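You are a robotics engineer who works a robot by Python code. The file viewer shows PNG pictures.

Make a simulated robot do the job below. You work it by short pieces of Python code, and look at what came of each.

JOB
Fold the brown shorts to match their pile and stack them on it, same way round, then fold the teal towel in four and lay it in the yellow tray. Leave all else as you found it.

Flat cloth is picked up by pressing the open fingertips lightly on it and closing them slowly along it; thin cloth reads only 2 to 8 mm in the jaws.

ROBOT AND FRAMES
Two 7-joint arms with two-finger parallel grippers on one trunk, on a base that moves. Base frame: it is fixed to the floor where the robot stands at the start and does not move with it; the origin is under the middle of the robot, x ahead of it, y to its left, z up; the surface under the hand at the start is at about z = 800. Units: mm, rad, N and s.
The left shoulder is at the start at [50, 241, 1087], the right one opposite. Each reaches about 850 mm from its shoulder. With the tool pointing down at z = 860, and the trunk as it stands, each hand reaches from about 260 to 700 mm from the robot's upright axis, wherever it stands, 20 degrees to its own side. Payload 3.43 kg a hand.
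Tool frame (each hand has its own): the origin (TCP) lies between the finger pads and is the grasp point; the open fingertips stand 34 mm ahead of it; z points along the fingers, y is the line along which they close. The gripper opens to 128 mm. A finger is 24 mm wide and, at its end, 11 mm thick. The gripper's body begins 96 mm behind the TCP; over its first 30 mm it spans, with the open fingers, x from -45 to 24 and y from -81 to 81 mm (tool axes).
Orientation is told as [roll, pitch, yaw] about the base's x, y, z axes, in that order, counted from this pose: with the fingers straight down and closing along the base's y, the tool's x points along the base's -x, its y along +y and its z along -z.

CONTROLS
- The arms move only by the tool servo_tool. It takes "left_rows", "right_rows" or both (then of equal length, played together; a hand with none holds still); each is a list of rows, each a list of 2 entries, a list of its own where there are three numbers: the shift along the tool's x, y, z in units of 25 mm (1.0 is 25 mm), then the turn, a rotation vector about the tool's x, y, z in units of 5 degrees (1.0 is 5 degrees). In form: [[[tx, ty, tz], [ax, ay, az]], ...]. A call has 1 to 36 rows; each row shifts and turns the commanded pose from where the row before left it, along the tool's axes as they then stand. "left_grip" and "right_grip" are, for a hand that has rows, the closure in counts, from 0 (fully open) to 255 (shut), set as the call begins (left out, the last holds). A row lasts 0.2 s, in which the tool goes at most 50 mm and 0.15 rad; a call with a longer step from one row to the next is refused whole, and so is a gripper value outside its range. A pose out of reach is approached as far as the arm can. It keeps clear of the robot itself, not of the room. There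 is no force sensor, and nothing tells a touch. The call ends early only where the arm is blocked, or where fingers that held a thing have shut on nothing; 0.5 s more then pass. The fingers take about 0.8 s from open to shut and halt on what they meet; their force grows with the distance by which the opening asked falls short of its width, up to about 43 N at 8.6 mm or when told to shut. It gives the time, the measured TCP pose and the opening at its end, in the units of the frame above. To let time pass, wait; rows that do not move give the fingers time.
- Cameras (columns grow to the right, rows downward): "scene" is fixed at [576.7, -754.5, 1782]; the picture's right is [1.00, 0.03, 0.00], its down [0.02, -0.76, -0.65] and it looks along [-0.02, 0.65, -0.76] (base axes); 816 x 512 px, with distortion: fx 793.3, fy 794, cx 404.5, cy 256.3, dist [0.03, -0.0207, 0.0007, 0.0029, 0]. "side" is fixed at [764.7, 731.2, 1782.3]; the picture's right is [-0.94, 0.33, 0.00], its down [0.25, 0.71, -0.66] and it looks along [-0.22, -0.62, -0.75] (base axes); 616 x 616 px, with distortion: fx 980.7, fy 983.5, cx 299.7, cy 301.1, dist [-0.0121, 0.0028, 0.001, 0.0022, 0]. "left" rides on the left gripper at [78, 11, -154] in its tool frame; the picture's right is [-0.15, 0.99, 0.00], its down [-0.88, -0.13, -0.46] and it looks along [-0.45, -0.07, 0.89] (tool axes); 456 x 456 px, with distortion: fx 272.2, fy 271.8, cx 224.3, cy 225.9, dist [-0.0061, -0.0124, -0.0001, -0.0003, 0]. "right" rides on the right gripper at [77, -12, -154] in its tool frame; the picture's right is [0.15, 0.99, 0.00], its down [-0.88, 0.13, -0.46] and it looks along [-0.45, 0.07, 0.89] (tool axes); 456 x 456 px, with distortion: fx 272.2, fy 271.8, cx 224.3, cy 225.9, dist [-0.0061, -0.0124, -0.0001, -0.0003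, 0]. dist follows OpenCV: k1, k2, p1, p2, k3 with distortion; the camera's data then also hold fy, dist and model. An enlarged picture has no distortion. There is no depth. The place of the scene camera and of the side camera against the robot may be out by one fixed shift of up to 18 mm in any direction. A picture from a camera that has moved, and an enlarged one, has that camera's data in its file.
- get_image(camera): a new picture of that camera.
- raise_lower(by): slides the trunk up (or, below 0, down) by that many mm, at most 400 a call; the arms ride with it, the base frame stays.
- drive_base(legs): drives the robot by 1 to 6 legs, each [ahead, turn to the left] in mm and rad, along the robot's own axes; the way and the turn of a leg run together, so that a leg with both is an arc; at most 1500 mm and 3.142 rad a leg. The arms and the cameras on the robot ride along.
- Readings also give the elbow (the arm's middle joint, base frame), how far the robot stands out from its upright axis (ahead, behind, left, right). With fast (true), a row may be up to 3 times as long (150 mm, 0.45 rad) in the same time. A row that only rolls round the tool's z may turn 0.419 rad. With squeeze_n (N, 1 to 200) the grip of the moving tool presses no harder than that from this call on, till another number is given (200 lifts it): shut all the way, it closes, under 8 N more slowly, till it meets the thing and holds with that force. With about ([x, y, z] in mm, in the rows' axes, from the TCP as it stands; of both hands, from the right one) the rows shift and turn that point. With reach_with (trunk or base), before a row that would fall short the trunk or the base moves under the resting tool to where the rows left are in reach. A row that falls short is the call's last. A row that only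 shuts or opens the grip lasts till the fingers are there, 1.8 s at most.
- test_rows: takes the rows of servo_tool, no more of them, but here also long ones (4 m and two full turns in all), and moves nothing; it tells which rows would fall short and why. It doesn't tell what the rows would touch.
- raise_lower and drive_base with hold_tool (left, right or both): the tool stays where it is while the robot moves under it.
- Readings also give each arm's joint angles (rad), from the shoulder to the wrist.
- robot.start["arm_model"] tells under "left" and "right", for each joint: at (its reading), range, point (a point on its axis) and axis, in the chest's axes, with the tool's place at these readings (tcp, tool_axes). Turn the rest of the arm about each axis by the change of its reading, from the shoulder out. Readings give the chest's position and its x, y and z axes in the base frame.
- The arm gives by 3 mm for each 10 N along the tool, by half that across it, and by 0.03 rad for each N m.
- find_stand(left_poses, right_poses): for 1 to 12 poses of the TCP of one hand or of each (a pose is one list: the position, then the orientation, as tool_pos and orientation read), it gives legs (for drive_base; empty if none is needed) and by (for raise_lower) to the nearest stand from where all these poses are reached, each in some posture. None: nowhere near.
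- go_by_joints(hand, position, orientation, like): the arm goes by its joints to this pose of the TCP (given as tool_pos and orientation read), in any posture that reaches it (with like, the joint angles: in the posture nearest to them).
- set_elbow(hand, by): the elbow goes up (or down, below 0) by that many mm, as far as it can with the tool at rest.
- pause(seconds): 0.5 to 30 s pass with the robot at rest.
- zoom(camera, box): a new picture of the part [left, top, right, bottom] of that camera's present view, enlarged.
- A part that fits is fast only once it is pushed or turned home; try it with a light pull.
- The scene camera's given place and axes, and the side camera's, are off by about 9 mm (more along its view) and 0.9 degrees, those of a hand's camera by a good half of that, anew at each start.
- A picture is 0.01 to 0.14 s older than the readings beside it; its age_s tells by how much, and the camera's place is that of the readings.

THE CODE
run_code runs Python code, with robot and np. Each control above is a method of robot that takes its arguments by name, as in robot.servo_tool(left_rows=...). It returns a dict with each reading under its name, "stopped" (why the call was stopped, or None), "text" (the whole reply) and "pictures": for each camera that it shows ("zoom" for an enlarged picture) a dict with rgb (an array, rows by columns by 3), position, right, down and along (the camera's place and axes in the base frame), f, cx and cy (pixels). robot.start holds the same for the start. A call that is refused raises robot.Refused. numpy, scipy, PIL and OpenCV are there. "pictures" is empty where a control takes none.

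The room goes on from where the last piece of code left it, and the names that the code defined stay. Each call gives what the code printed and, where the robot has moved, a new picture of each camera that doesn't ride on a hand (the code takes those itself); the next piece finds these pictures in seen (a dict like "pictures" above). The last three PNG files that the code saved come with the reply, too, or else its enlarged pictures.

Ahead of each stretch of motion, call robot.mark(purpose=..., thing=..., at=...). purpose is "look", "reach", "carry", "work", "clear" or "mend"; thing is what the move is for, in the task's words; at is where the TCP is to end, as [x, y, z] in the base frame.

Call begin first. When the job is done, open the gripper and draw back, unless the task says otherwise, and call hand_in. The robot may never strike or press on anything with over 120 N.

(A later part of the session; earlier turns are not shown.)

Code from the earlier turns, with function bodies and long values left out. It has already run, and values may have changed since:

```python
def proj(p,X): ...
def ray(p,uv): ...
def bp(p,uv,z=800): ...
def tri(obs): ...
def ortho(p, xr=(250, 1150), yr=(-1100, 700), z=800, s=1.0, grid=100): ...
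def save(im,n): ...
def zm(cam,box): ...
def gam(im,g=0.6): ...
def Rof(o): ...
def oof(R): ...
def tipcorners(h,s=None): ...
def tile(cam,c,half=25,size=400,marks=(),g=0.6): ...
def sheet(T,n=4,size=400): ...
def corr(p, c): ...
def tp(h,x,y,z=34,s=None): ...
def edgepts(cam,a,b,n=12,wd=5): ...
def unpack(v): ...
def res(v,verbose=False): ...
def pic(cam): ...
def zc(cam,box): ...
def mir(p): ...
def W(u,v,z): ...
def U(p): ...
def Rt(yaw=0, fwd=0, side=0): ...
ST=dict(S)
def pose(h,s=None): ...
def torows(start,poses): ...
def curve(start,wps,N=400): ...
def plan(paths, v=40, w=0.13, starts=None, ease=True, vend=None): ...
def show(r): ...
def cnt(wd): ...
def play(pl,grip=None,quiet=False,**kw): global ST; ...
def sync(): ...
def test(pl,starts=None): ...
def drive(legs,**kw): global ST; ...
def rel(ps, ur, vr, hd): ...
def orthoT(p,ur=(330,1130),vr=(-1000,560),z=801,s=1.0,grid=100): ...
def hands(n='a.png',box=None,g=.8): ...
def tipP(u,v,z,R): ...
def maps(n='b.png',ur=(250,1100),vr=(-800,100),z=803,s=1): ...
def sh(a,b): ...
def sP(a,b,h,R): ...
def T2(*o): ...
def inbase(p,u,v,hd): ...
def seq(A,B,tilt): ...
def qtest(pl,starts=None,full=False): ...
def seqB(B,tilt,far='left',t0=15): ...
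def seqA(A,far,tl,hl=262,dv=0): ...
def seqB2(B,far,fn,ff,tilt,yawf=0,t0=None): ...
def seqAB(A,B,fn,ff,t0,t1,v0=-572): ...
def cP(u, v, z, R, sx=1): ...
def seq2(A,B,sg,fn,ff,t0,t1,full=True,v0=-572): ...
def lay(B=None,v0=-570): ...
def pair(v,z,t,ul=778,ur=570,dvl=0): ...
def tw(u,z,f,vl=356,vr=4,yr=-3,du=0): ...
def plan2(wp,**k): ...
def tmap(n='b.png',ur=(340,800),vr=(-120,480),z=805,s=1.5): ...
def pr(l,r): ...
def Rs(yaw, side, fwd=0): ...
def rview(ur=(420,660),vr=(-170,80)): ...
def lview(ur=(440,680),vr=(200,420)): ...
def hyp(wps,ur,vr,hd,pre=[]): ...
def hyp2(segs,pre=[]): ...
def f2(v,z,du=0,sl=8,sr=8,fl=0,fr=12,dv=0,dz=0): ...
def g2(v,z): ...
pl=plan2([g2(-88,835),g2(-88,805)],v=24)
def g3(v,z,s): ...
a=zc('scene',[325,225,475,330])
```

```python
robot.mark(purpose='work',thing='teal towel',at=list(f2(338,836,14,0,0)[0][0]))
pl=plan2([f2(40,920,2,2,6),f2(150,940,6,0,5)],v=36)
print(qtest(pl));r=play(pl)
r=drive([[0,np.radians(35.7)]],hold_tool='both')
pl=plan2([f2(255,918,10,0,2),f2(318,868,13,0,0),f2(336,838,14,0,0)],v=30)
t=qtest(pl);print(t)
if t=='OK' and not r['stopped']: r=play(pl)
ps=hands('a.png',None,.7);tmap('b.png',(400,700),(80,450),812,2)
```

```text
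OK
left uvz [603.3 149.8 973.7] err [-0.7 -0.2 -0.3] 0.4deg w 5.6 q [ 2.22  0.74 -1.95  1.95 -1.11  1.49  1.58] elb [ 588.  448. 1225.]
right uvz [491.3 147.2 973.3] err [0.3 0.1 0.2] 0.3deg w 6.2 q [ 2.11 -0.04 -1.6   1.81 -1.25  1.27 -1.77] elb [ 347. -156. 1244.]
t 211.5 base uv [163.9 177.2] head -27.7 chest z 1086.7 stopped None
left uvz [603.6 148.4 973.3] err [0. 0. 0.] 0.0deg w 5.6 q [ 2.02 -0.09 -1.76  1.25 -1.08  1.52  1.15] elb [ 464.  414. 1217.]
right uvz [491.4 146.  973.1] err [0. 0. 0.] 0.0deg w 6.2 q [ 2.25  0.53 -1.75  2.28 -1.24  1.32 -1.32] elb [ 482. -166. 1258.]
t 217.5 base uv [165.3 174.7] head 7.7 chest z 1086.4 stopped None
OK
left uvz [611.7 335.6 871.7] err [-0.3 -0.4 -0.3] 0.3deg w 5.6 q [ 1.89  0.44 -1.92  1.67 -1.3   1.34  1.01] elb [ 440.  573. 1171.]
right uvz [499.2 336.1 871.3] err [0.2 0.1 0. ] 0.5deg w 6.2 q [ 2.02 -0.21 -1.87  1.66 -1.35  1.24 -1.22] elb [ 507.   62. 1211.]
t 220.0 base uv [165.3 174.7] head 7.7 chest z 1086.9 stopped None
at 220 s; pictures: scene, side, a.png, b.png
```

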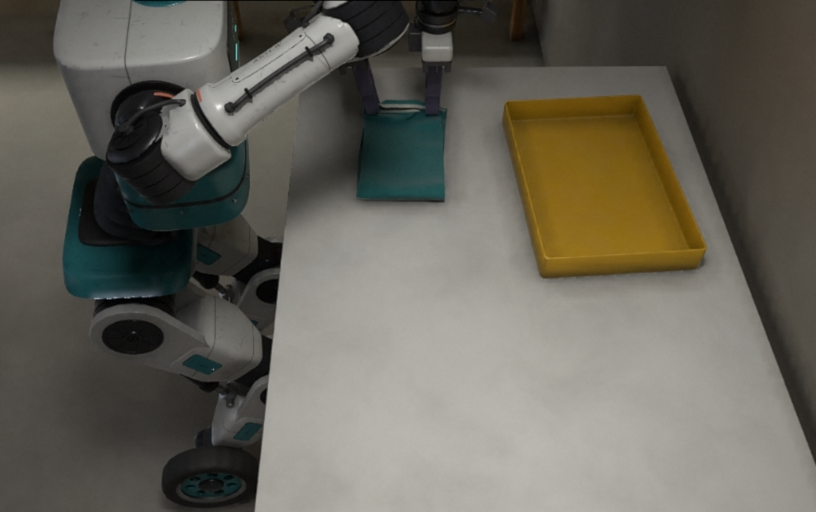

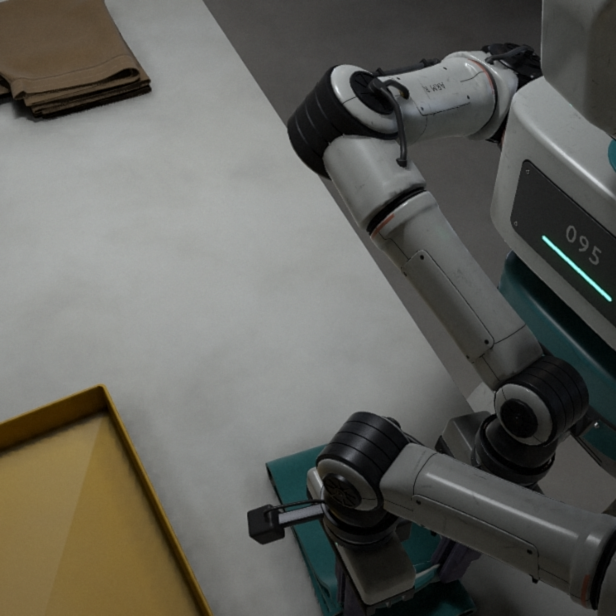

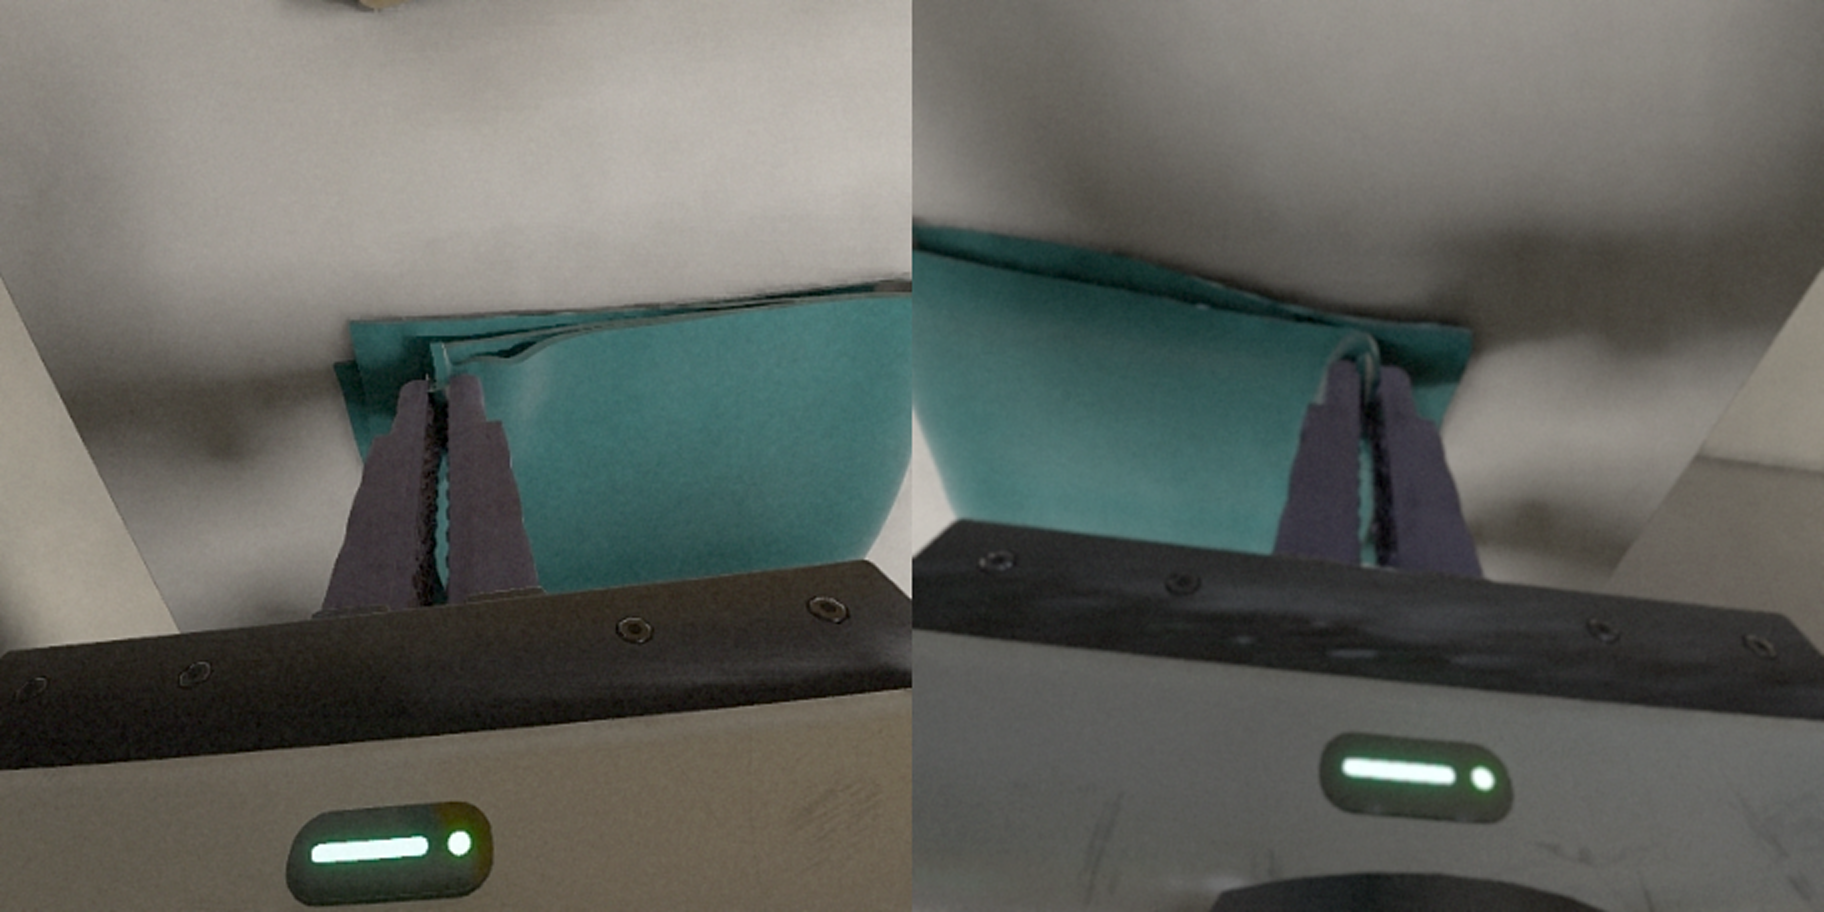

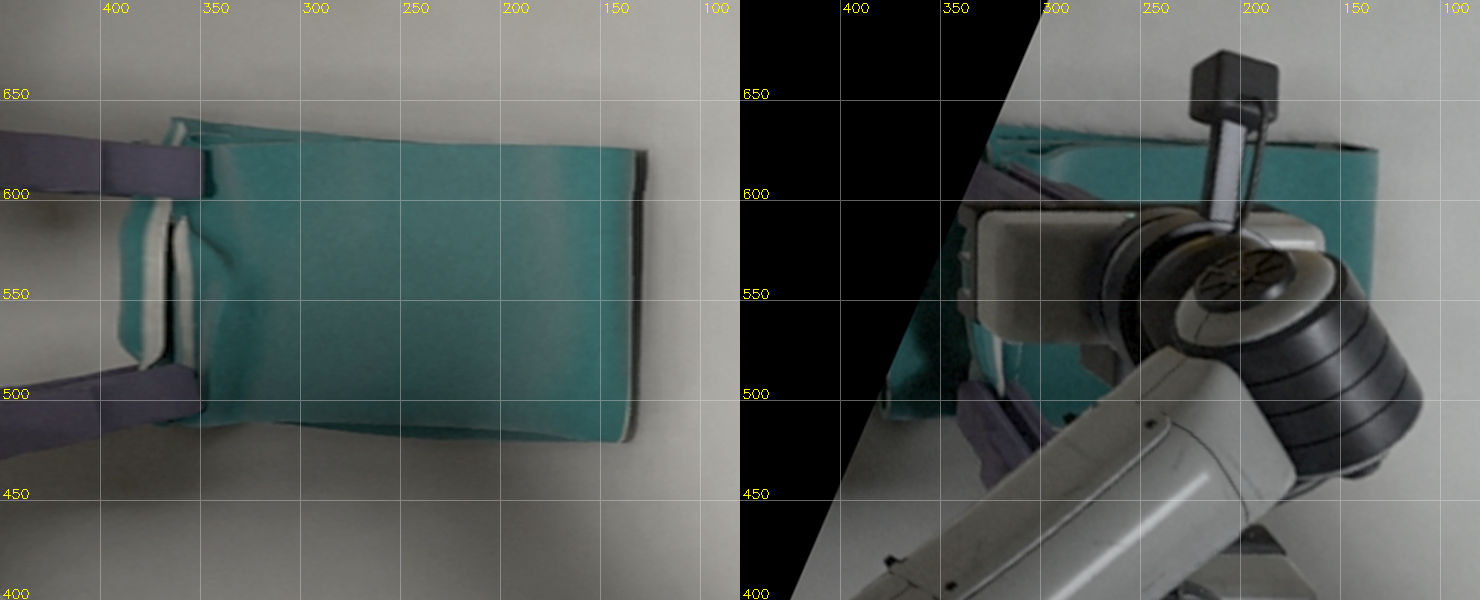

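```python
def e2(v,z,sr=0): return f2(v,z,13,0,sr,0,10,0,3.5)
robot.mark(purpose='work',thing='teal towel',at=list(e2(340,821)[0][0]))
p1=[e2(340,821)];p2=[e2(342,821),e2(350,821),e2(357,821)];p3=[e2(385,820.5,3),e2(410,821,6),e2(416,850,6)]
print(qtest(plan2(p1+p2+p3,v=20)))
play(plan2(p1,v=12,ease=False),quiet=True)
play({'left':[w[0] for w in p2],'right':[w[1] for w in p2]},grip={'left':cnt(40),'right':cnt(40)})
a=zc('scene',[340,70,470,210]);save(gam(a['rgb'],.55),'c.png');ps=hands('a.png',[120,110,330,320],.65)
```

```text
OK
left uvz [611.2 356.6 854.9] err [ 0.2 -0.4 -0.1] 0.0deg w 40.6 q [ 1.87  0.5  -1.94  1.7  -1.34  1.32  0.98] elb [ 433.  589. 1161.]
right uvz [498.6 356.8 858.3] err [-0.5 -0.2  0.3] 0.4deg w 40.0 q [ 1.96 -0.26 -1.88  1.54 -1.33  1.25 -1.28] elb [ 507.   79. 1192.]
t 221.9 base uv [165.3 174.7] head 7.7 chest z 1086.9 stopped None
at 222 s; pictures: scene, side, c.png, a.png
```

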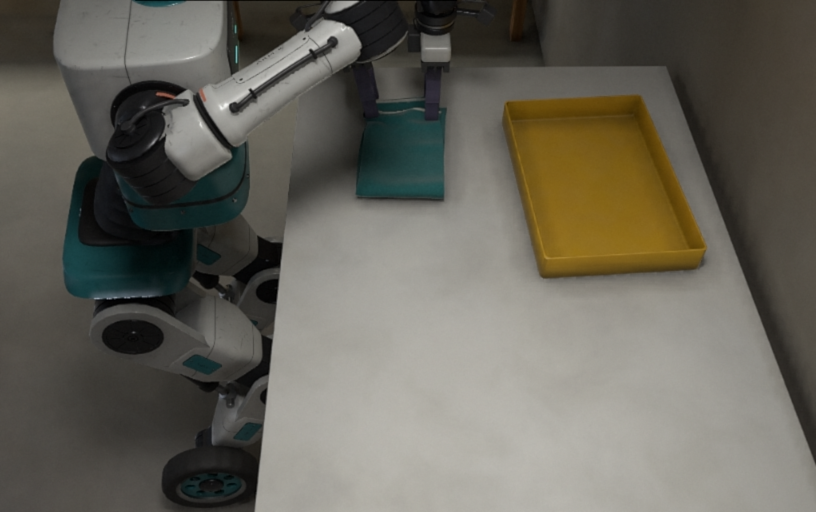

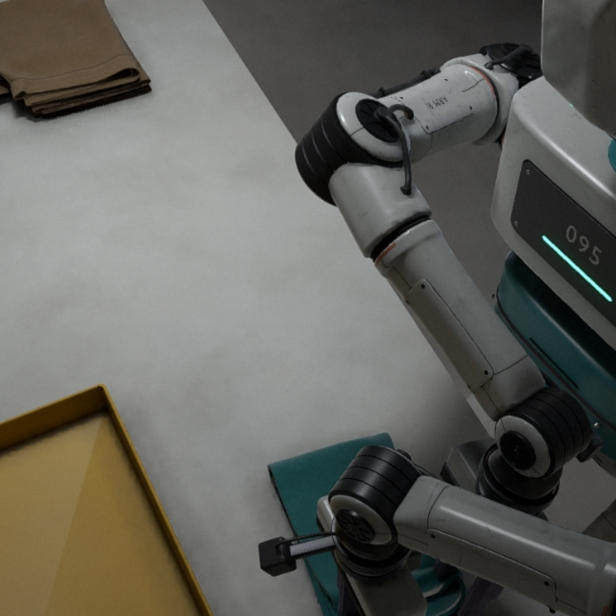

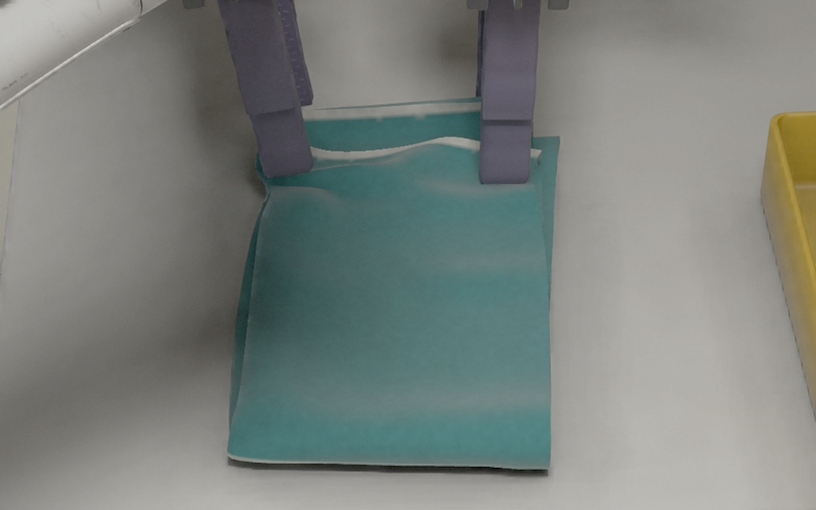

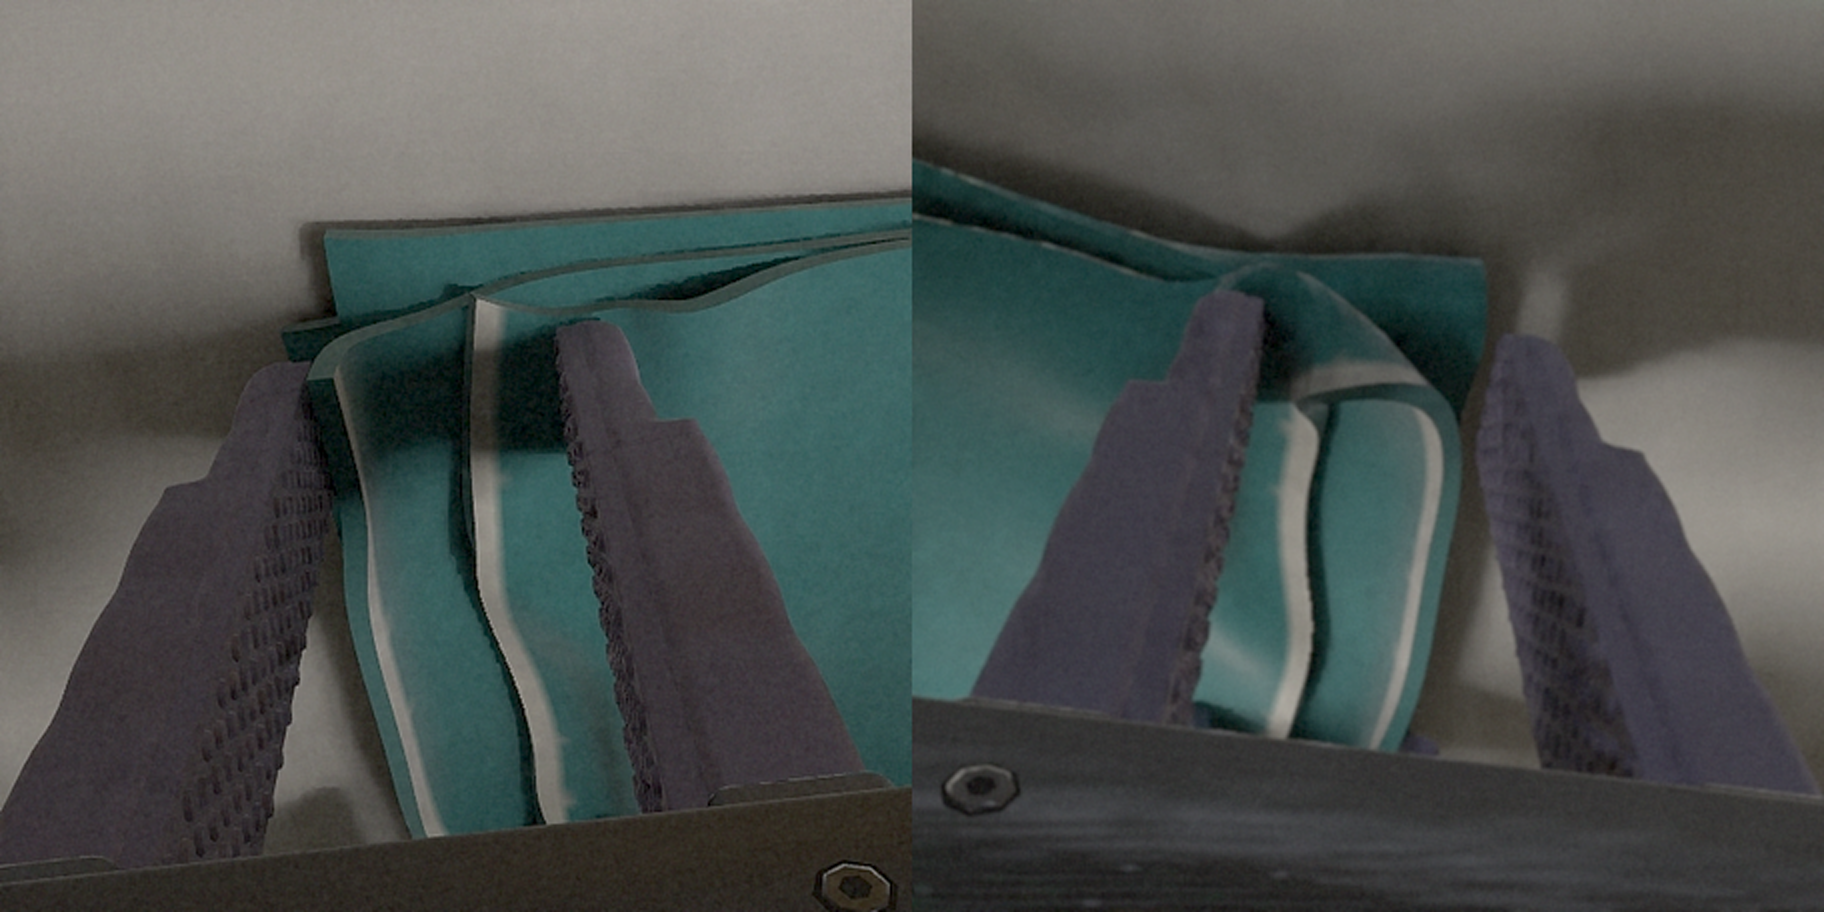

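```python
robot.mark(purpose='work',thing='teal towel',at=list(e2(416,856,6)[0][0]))
r=play(plan2([e2(385,820,3),e2(410,820.5,6),e2(418,835,7),e2(400,868,6)],v=18))
a=zc('scene',[340,70,470,210]);save(gam(a['rgb'],.55),'c.png');ps=hands('a.png',None,.65)
save(gam(np.hstack([orthoT(p,(450,680),(110,420),816,2.1,20) for p in(a,ps[0],ps[1])]),.55),'b.png')
```

```text
left uvz [611.1 399.7 901.8] err [ 0.1 -0.3 -0.2] 0.0deg w 40.6 q [ 1.96  0.61 -1.92  1.7  -1.27  1.41  0.88] elb [ 406.  616. 1179.]
right uvz [498.5 396.9 905.1] err [-0.6  0.4  0.3] 0.3deg w 40.0 q [ 1.82 -0.25 -1.62  1.47 -1.52  1.43 -1.27] elb [ 518.   78. 1157.]
t 224.4 base uv [165.3 174.7] head 7.7 chest z 1085.9 stopped None
at 224 s; pictures: scene, side, c.png, a.png, b.png
```

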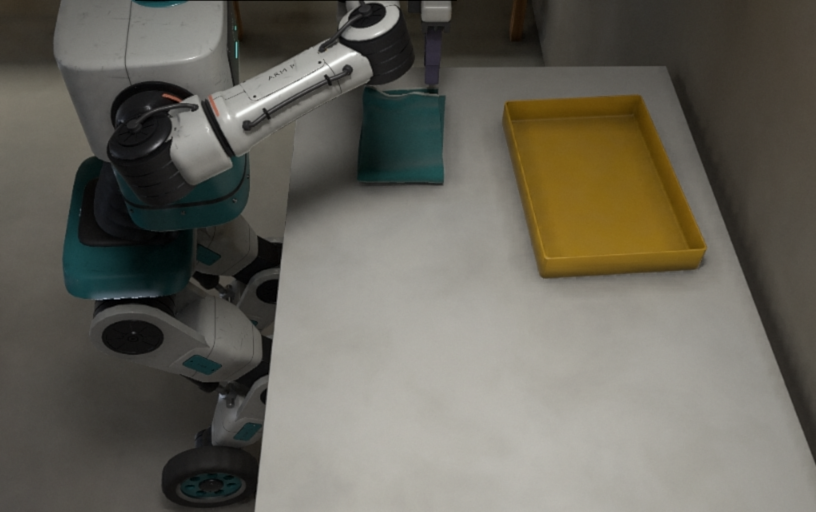

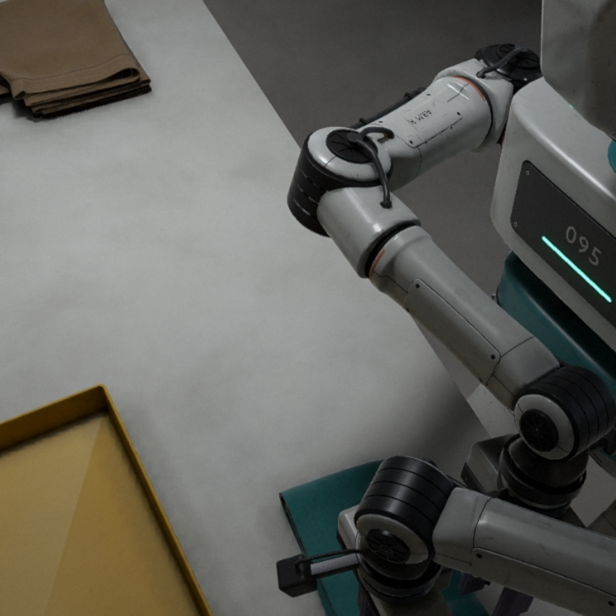

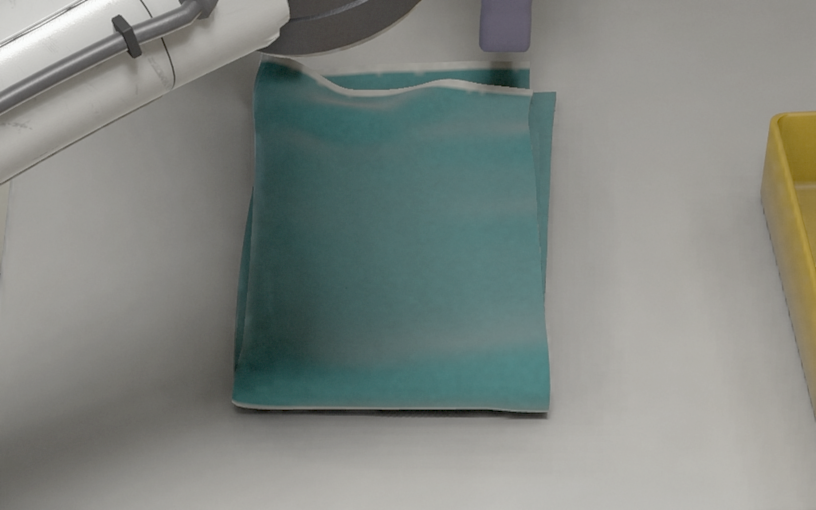

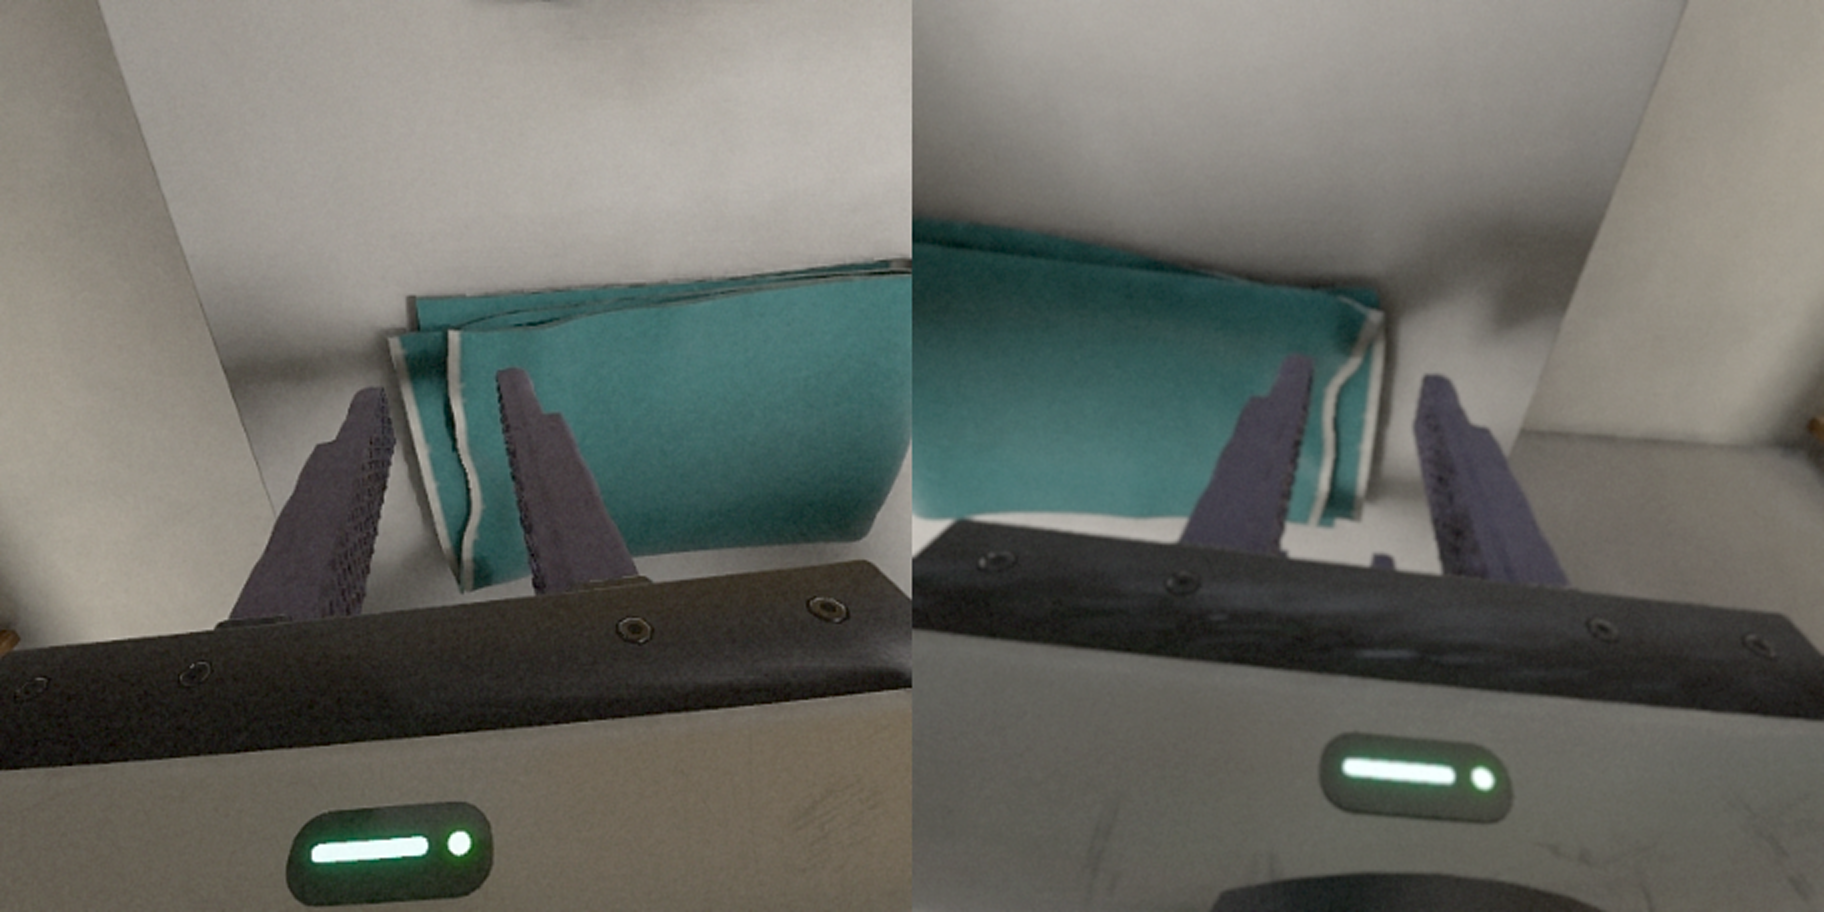

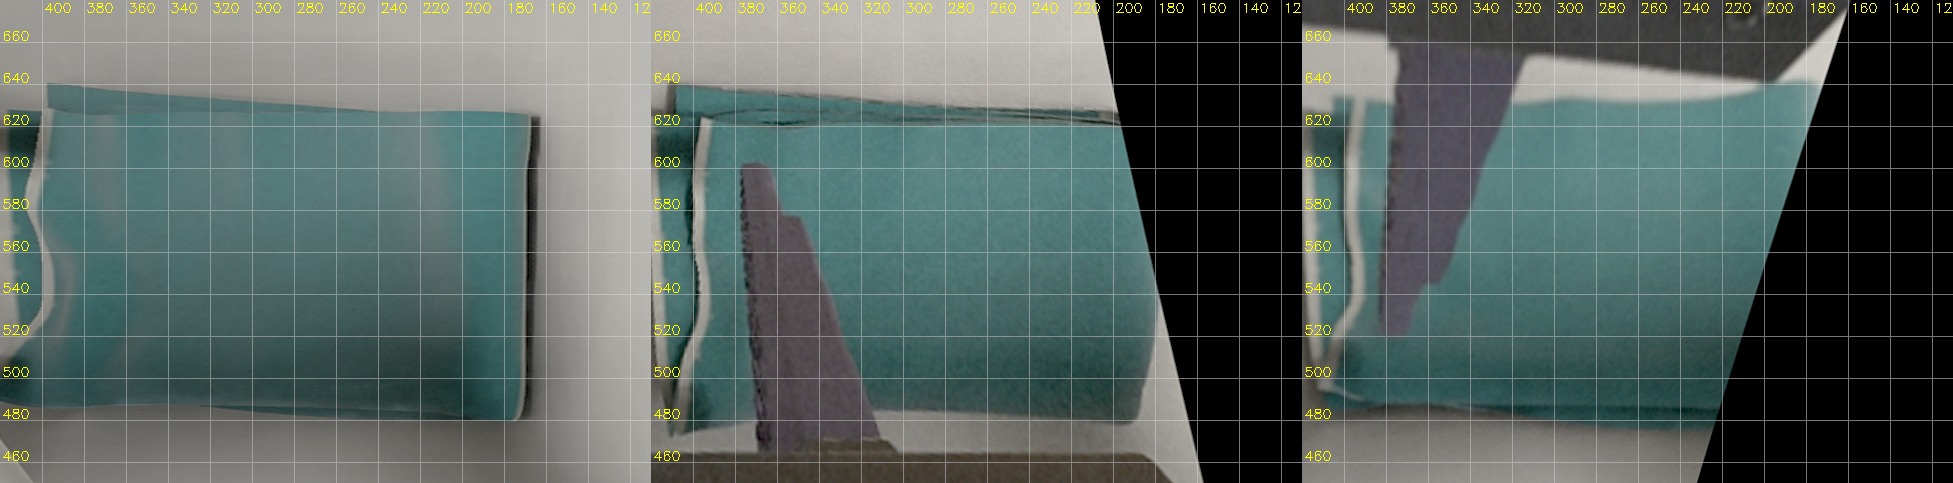

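```python
a=zc('scene',[480,80,740,290]);s=pic('side')
save(gam(np.hstack([orthoT(a,(720,1050),(-60,400),803,2,50),orthoT(a,(720,1050),(-60,400),848,2,50)]),.7),'b.png')
def k2(u,z,f,vl=388,vr=195,yl=270,yr=-90,du=0,sl=0,sr=0): return tipP(u,vl,z,Rt(yl,f,sl)),tipP(u+du,vr,z,Rt(yr,f,sr))
for yl,yr in ((270,-90),(90,90),(270,90),(90,-90)):
  for hd in (7.7,18):
    mid=(tipP(570,420,880,Rt((180+yl)/2,8,0)),tipP(500,260,880,Rt(yr/2,12,0)))
    A=([mid,k2(498,860,18,yl=yl,yr=yr),k2(498,808,18,yl=yl,yr=yr),k2(515,812,28,yl=yl,yr=yr),k2(600,950,25,yl=yl,yr=yr)],165.3,174.7,hd)
    kw=dict(vl=256,vr=63,yl=yl+3.5,yr=yr+3.5,du=12)
    B=([k2(750,990,35,**kw),k2(935,925,45,**kw),k2(835,826,25,**kw),k2(790,826,20,**kw)],165.3,174.7,7.7 if hd<10 else 2)
    print(yl,yr,hd,'|',hyp2([A]),'||',hyp2([A,B]))
```

```text
270 -90 7.7 | l 11-11/15 joint 4, 7 4.0 || l 11-11/25 joint 4, 7 11.0
270 -90 18 | OK || OK
90 90 7.7 | l 11-11/15 joint 4 4.0 || l 11-11/25 joint 4 10.0 | r 15-25/25 joint 7 45.0
90 90 18 | OK || r 16-25/25 joint 7 49.0
270 90 7.7 | l 11-11/15 joint 4, 7 4.0 || l 11-11/25 joint 4, 7 11.0 | r 15-25/25 joint 7 45.0
270 90 18 | OK || r 15-24/24 joint 7 53.0
90 -90 7.7 | l 11-11/15 joint 4 4.0 || l 11-11/25 joint 4 11.0
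90 -90 18 | OK || OK
at 224 s; pictures: scene, side, b.png
```

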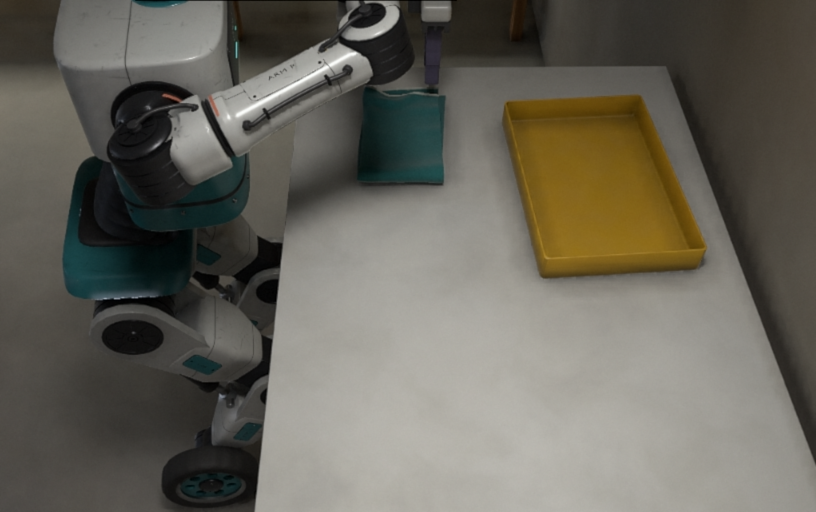

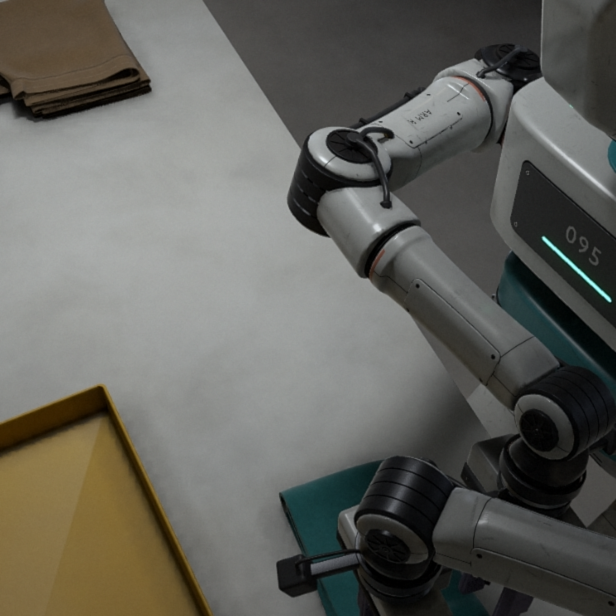

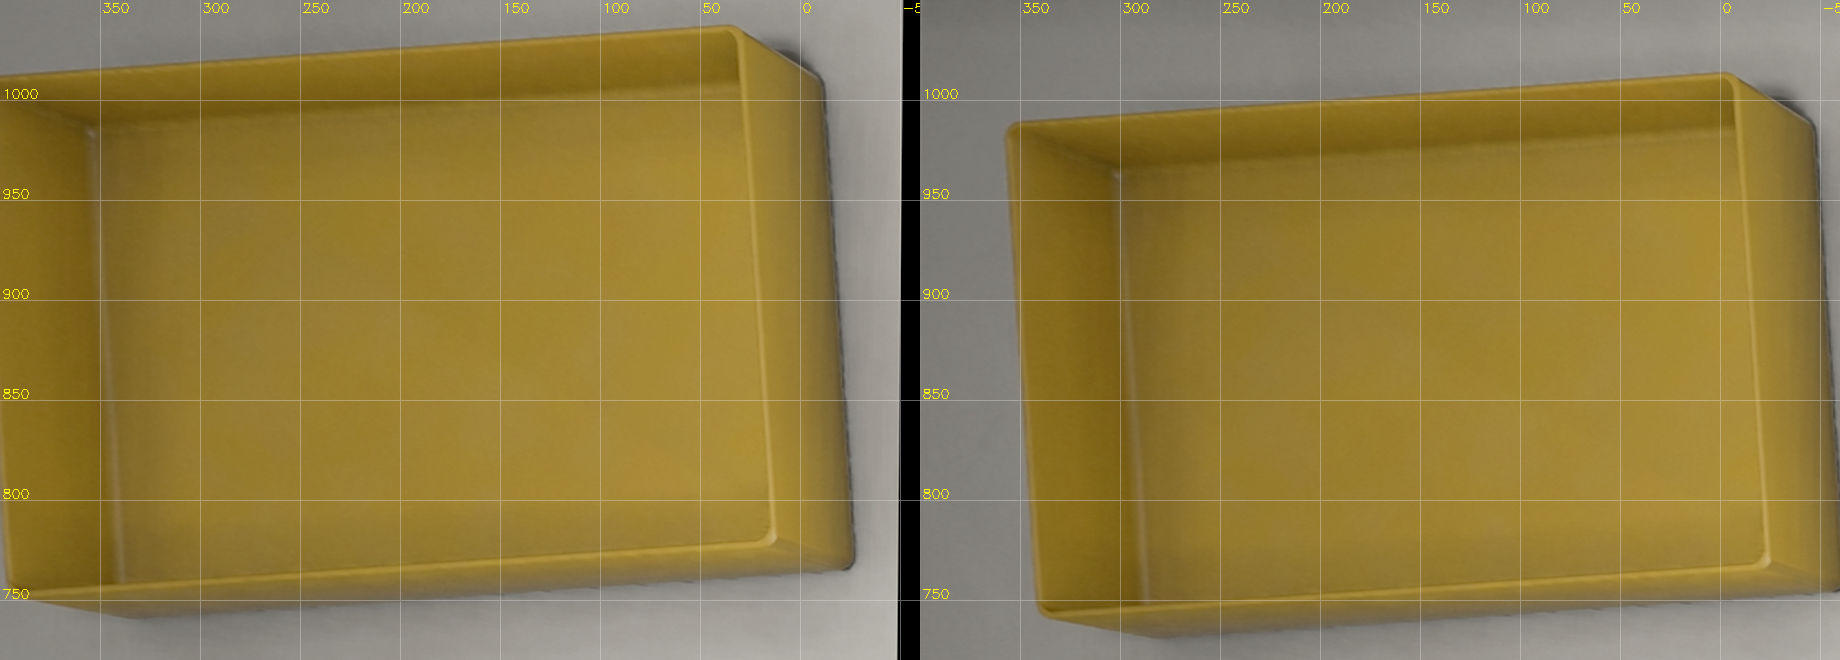

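```python
from scipy.spatial import cKDTree
def bx(x,y,z,s=9): return np.stack(np.meshgrid(*[np.linspace(a,b,max(2,int((b-a)/s)+1)) for a,b in(x,y,z)]),-1).reshape(-1,3)
HM=np.vstack([bx((-27,27),(-81,81),(-150,-96)),bx((-52,-25),(-28,28),(-155,-105)),bx((25,118),(-32,32),(-195,-135)),bx((-45,45),(-45,45),(-230,-150)),bx((-60,60),(-60,60),(-330,-230)),bx((-12,12),(-45,45),(-96,34))])
def gap(pl): return np.round([cKDTree(HM@a[1].T+a[0]).query(HM@b[1].T+b[0])[0].min() for a,b in zip(pl['left'],pl['right'])])
def k3(d,z,f): return tipP(486.5+d,388,z,Rt(268,f,0)),tipP(479+d,198,z,Rt(-92,f,0))
wp=[(tipP(595,410,875,Rt(195,2,0)),tipP(502,295,875,Rt(-20,11,3))),(tipP(545,398,870,Rt(238,9,0)),tipP(497,212,870,Rt(-64,13,0))),k3(19,852,15)]
pl=plan2(wp,v=36,w=.14);print(qtest(pl),len(pl['left']),gap(pl))
def t3(u,z,f): return tipP(u-6,256,z,Rt(273.5,f,0)),tipP(u+6,66,z,Rt(-86.5,f,0))
full=wp+[k3(19,808,15),k3(30,809,19),k3(44,812,22),k3(70,880,18),(tipP(640,345,955,Rt(270,22)),tipP(640,155,955,Rt(-90,22))),t3(790,968,34),t3(935,935,45),t3(945,905,45),t3(860,828,30),t3(800,828,25),t3(800,900,20)]
pf=plan2(full,v=50,w=.2);print(qtest(pf),gap(pf).min())
```

```text
OK 14 [25. 22. 20. 29. 41. 47. 49. 57. 51. 34. 24. 20. 20. 21.]
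OK 18.0
at 224 s; pictures: scene, side
```

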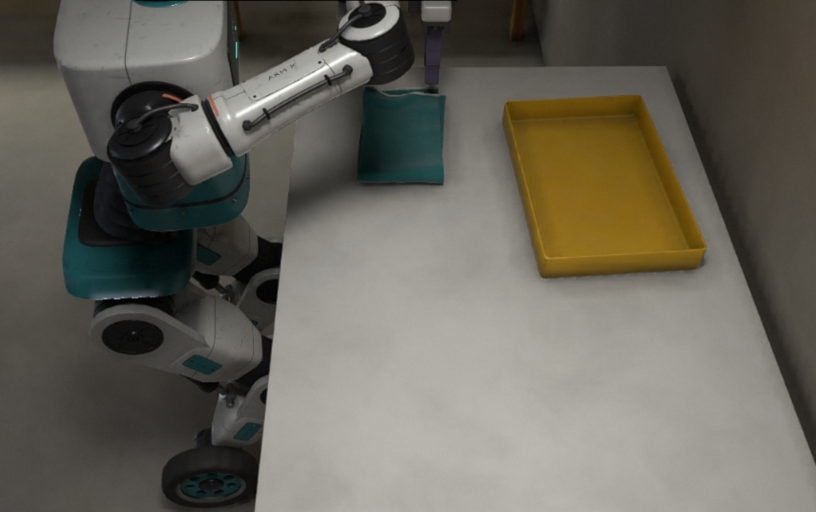

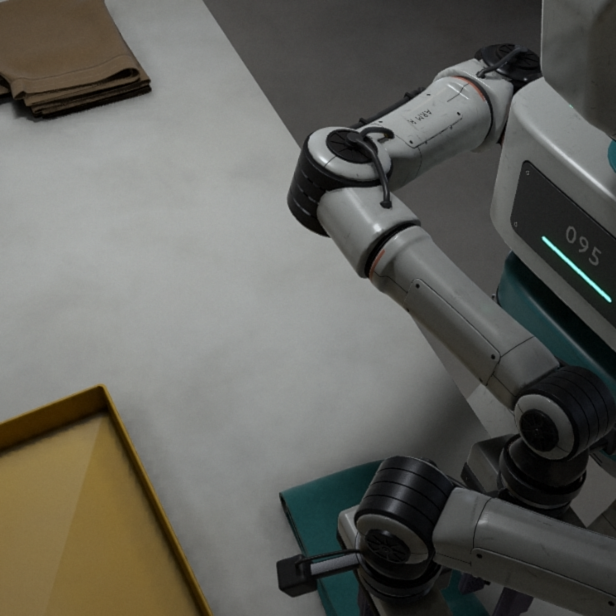

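```python
robot.mark(purpose='reach',thing='teal towel',at=list(k3(19,808,15)[0][0]))
r=play(pl,grip={'left':cnt(64),'right':cnt(64)})
a=zc('scene',[340,60,470,200]);save(gam(a['rgb'],.55),'c.png');ps=hands('a.png',None,.65)
save(gam(np.hstack([orthoT(p,(440,670),(130,440),810,2.1,20) for p in(a,ps[0],ps[1])]),.55),'b.png')
```

```text
left uvz [496.8 388.3 884.9] err [0.1 0.3 0.1] 0.3deg w 63.5 q [ 2.17  0.81 -2.09  2.4  -1.61  1.18  2.94] elb [ 344.  659. 1207.]
right uvz [489.1 198.7 884.4] err [-0.1  0.7 -0.4] 0.2deg w 64.2 q [ 1.88  0.24 -1.72  2.19 -1.59  1.46  0.54] elb [ 543.  -71. 1177.]
t 227.7 base uv [165.3 174.7] head 7.7 chest z 1086.7 stopped None
at 228 s; pictures: scene, side, c.png, a.png, b.png
```

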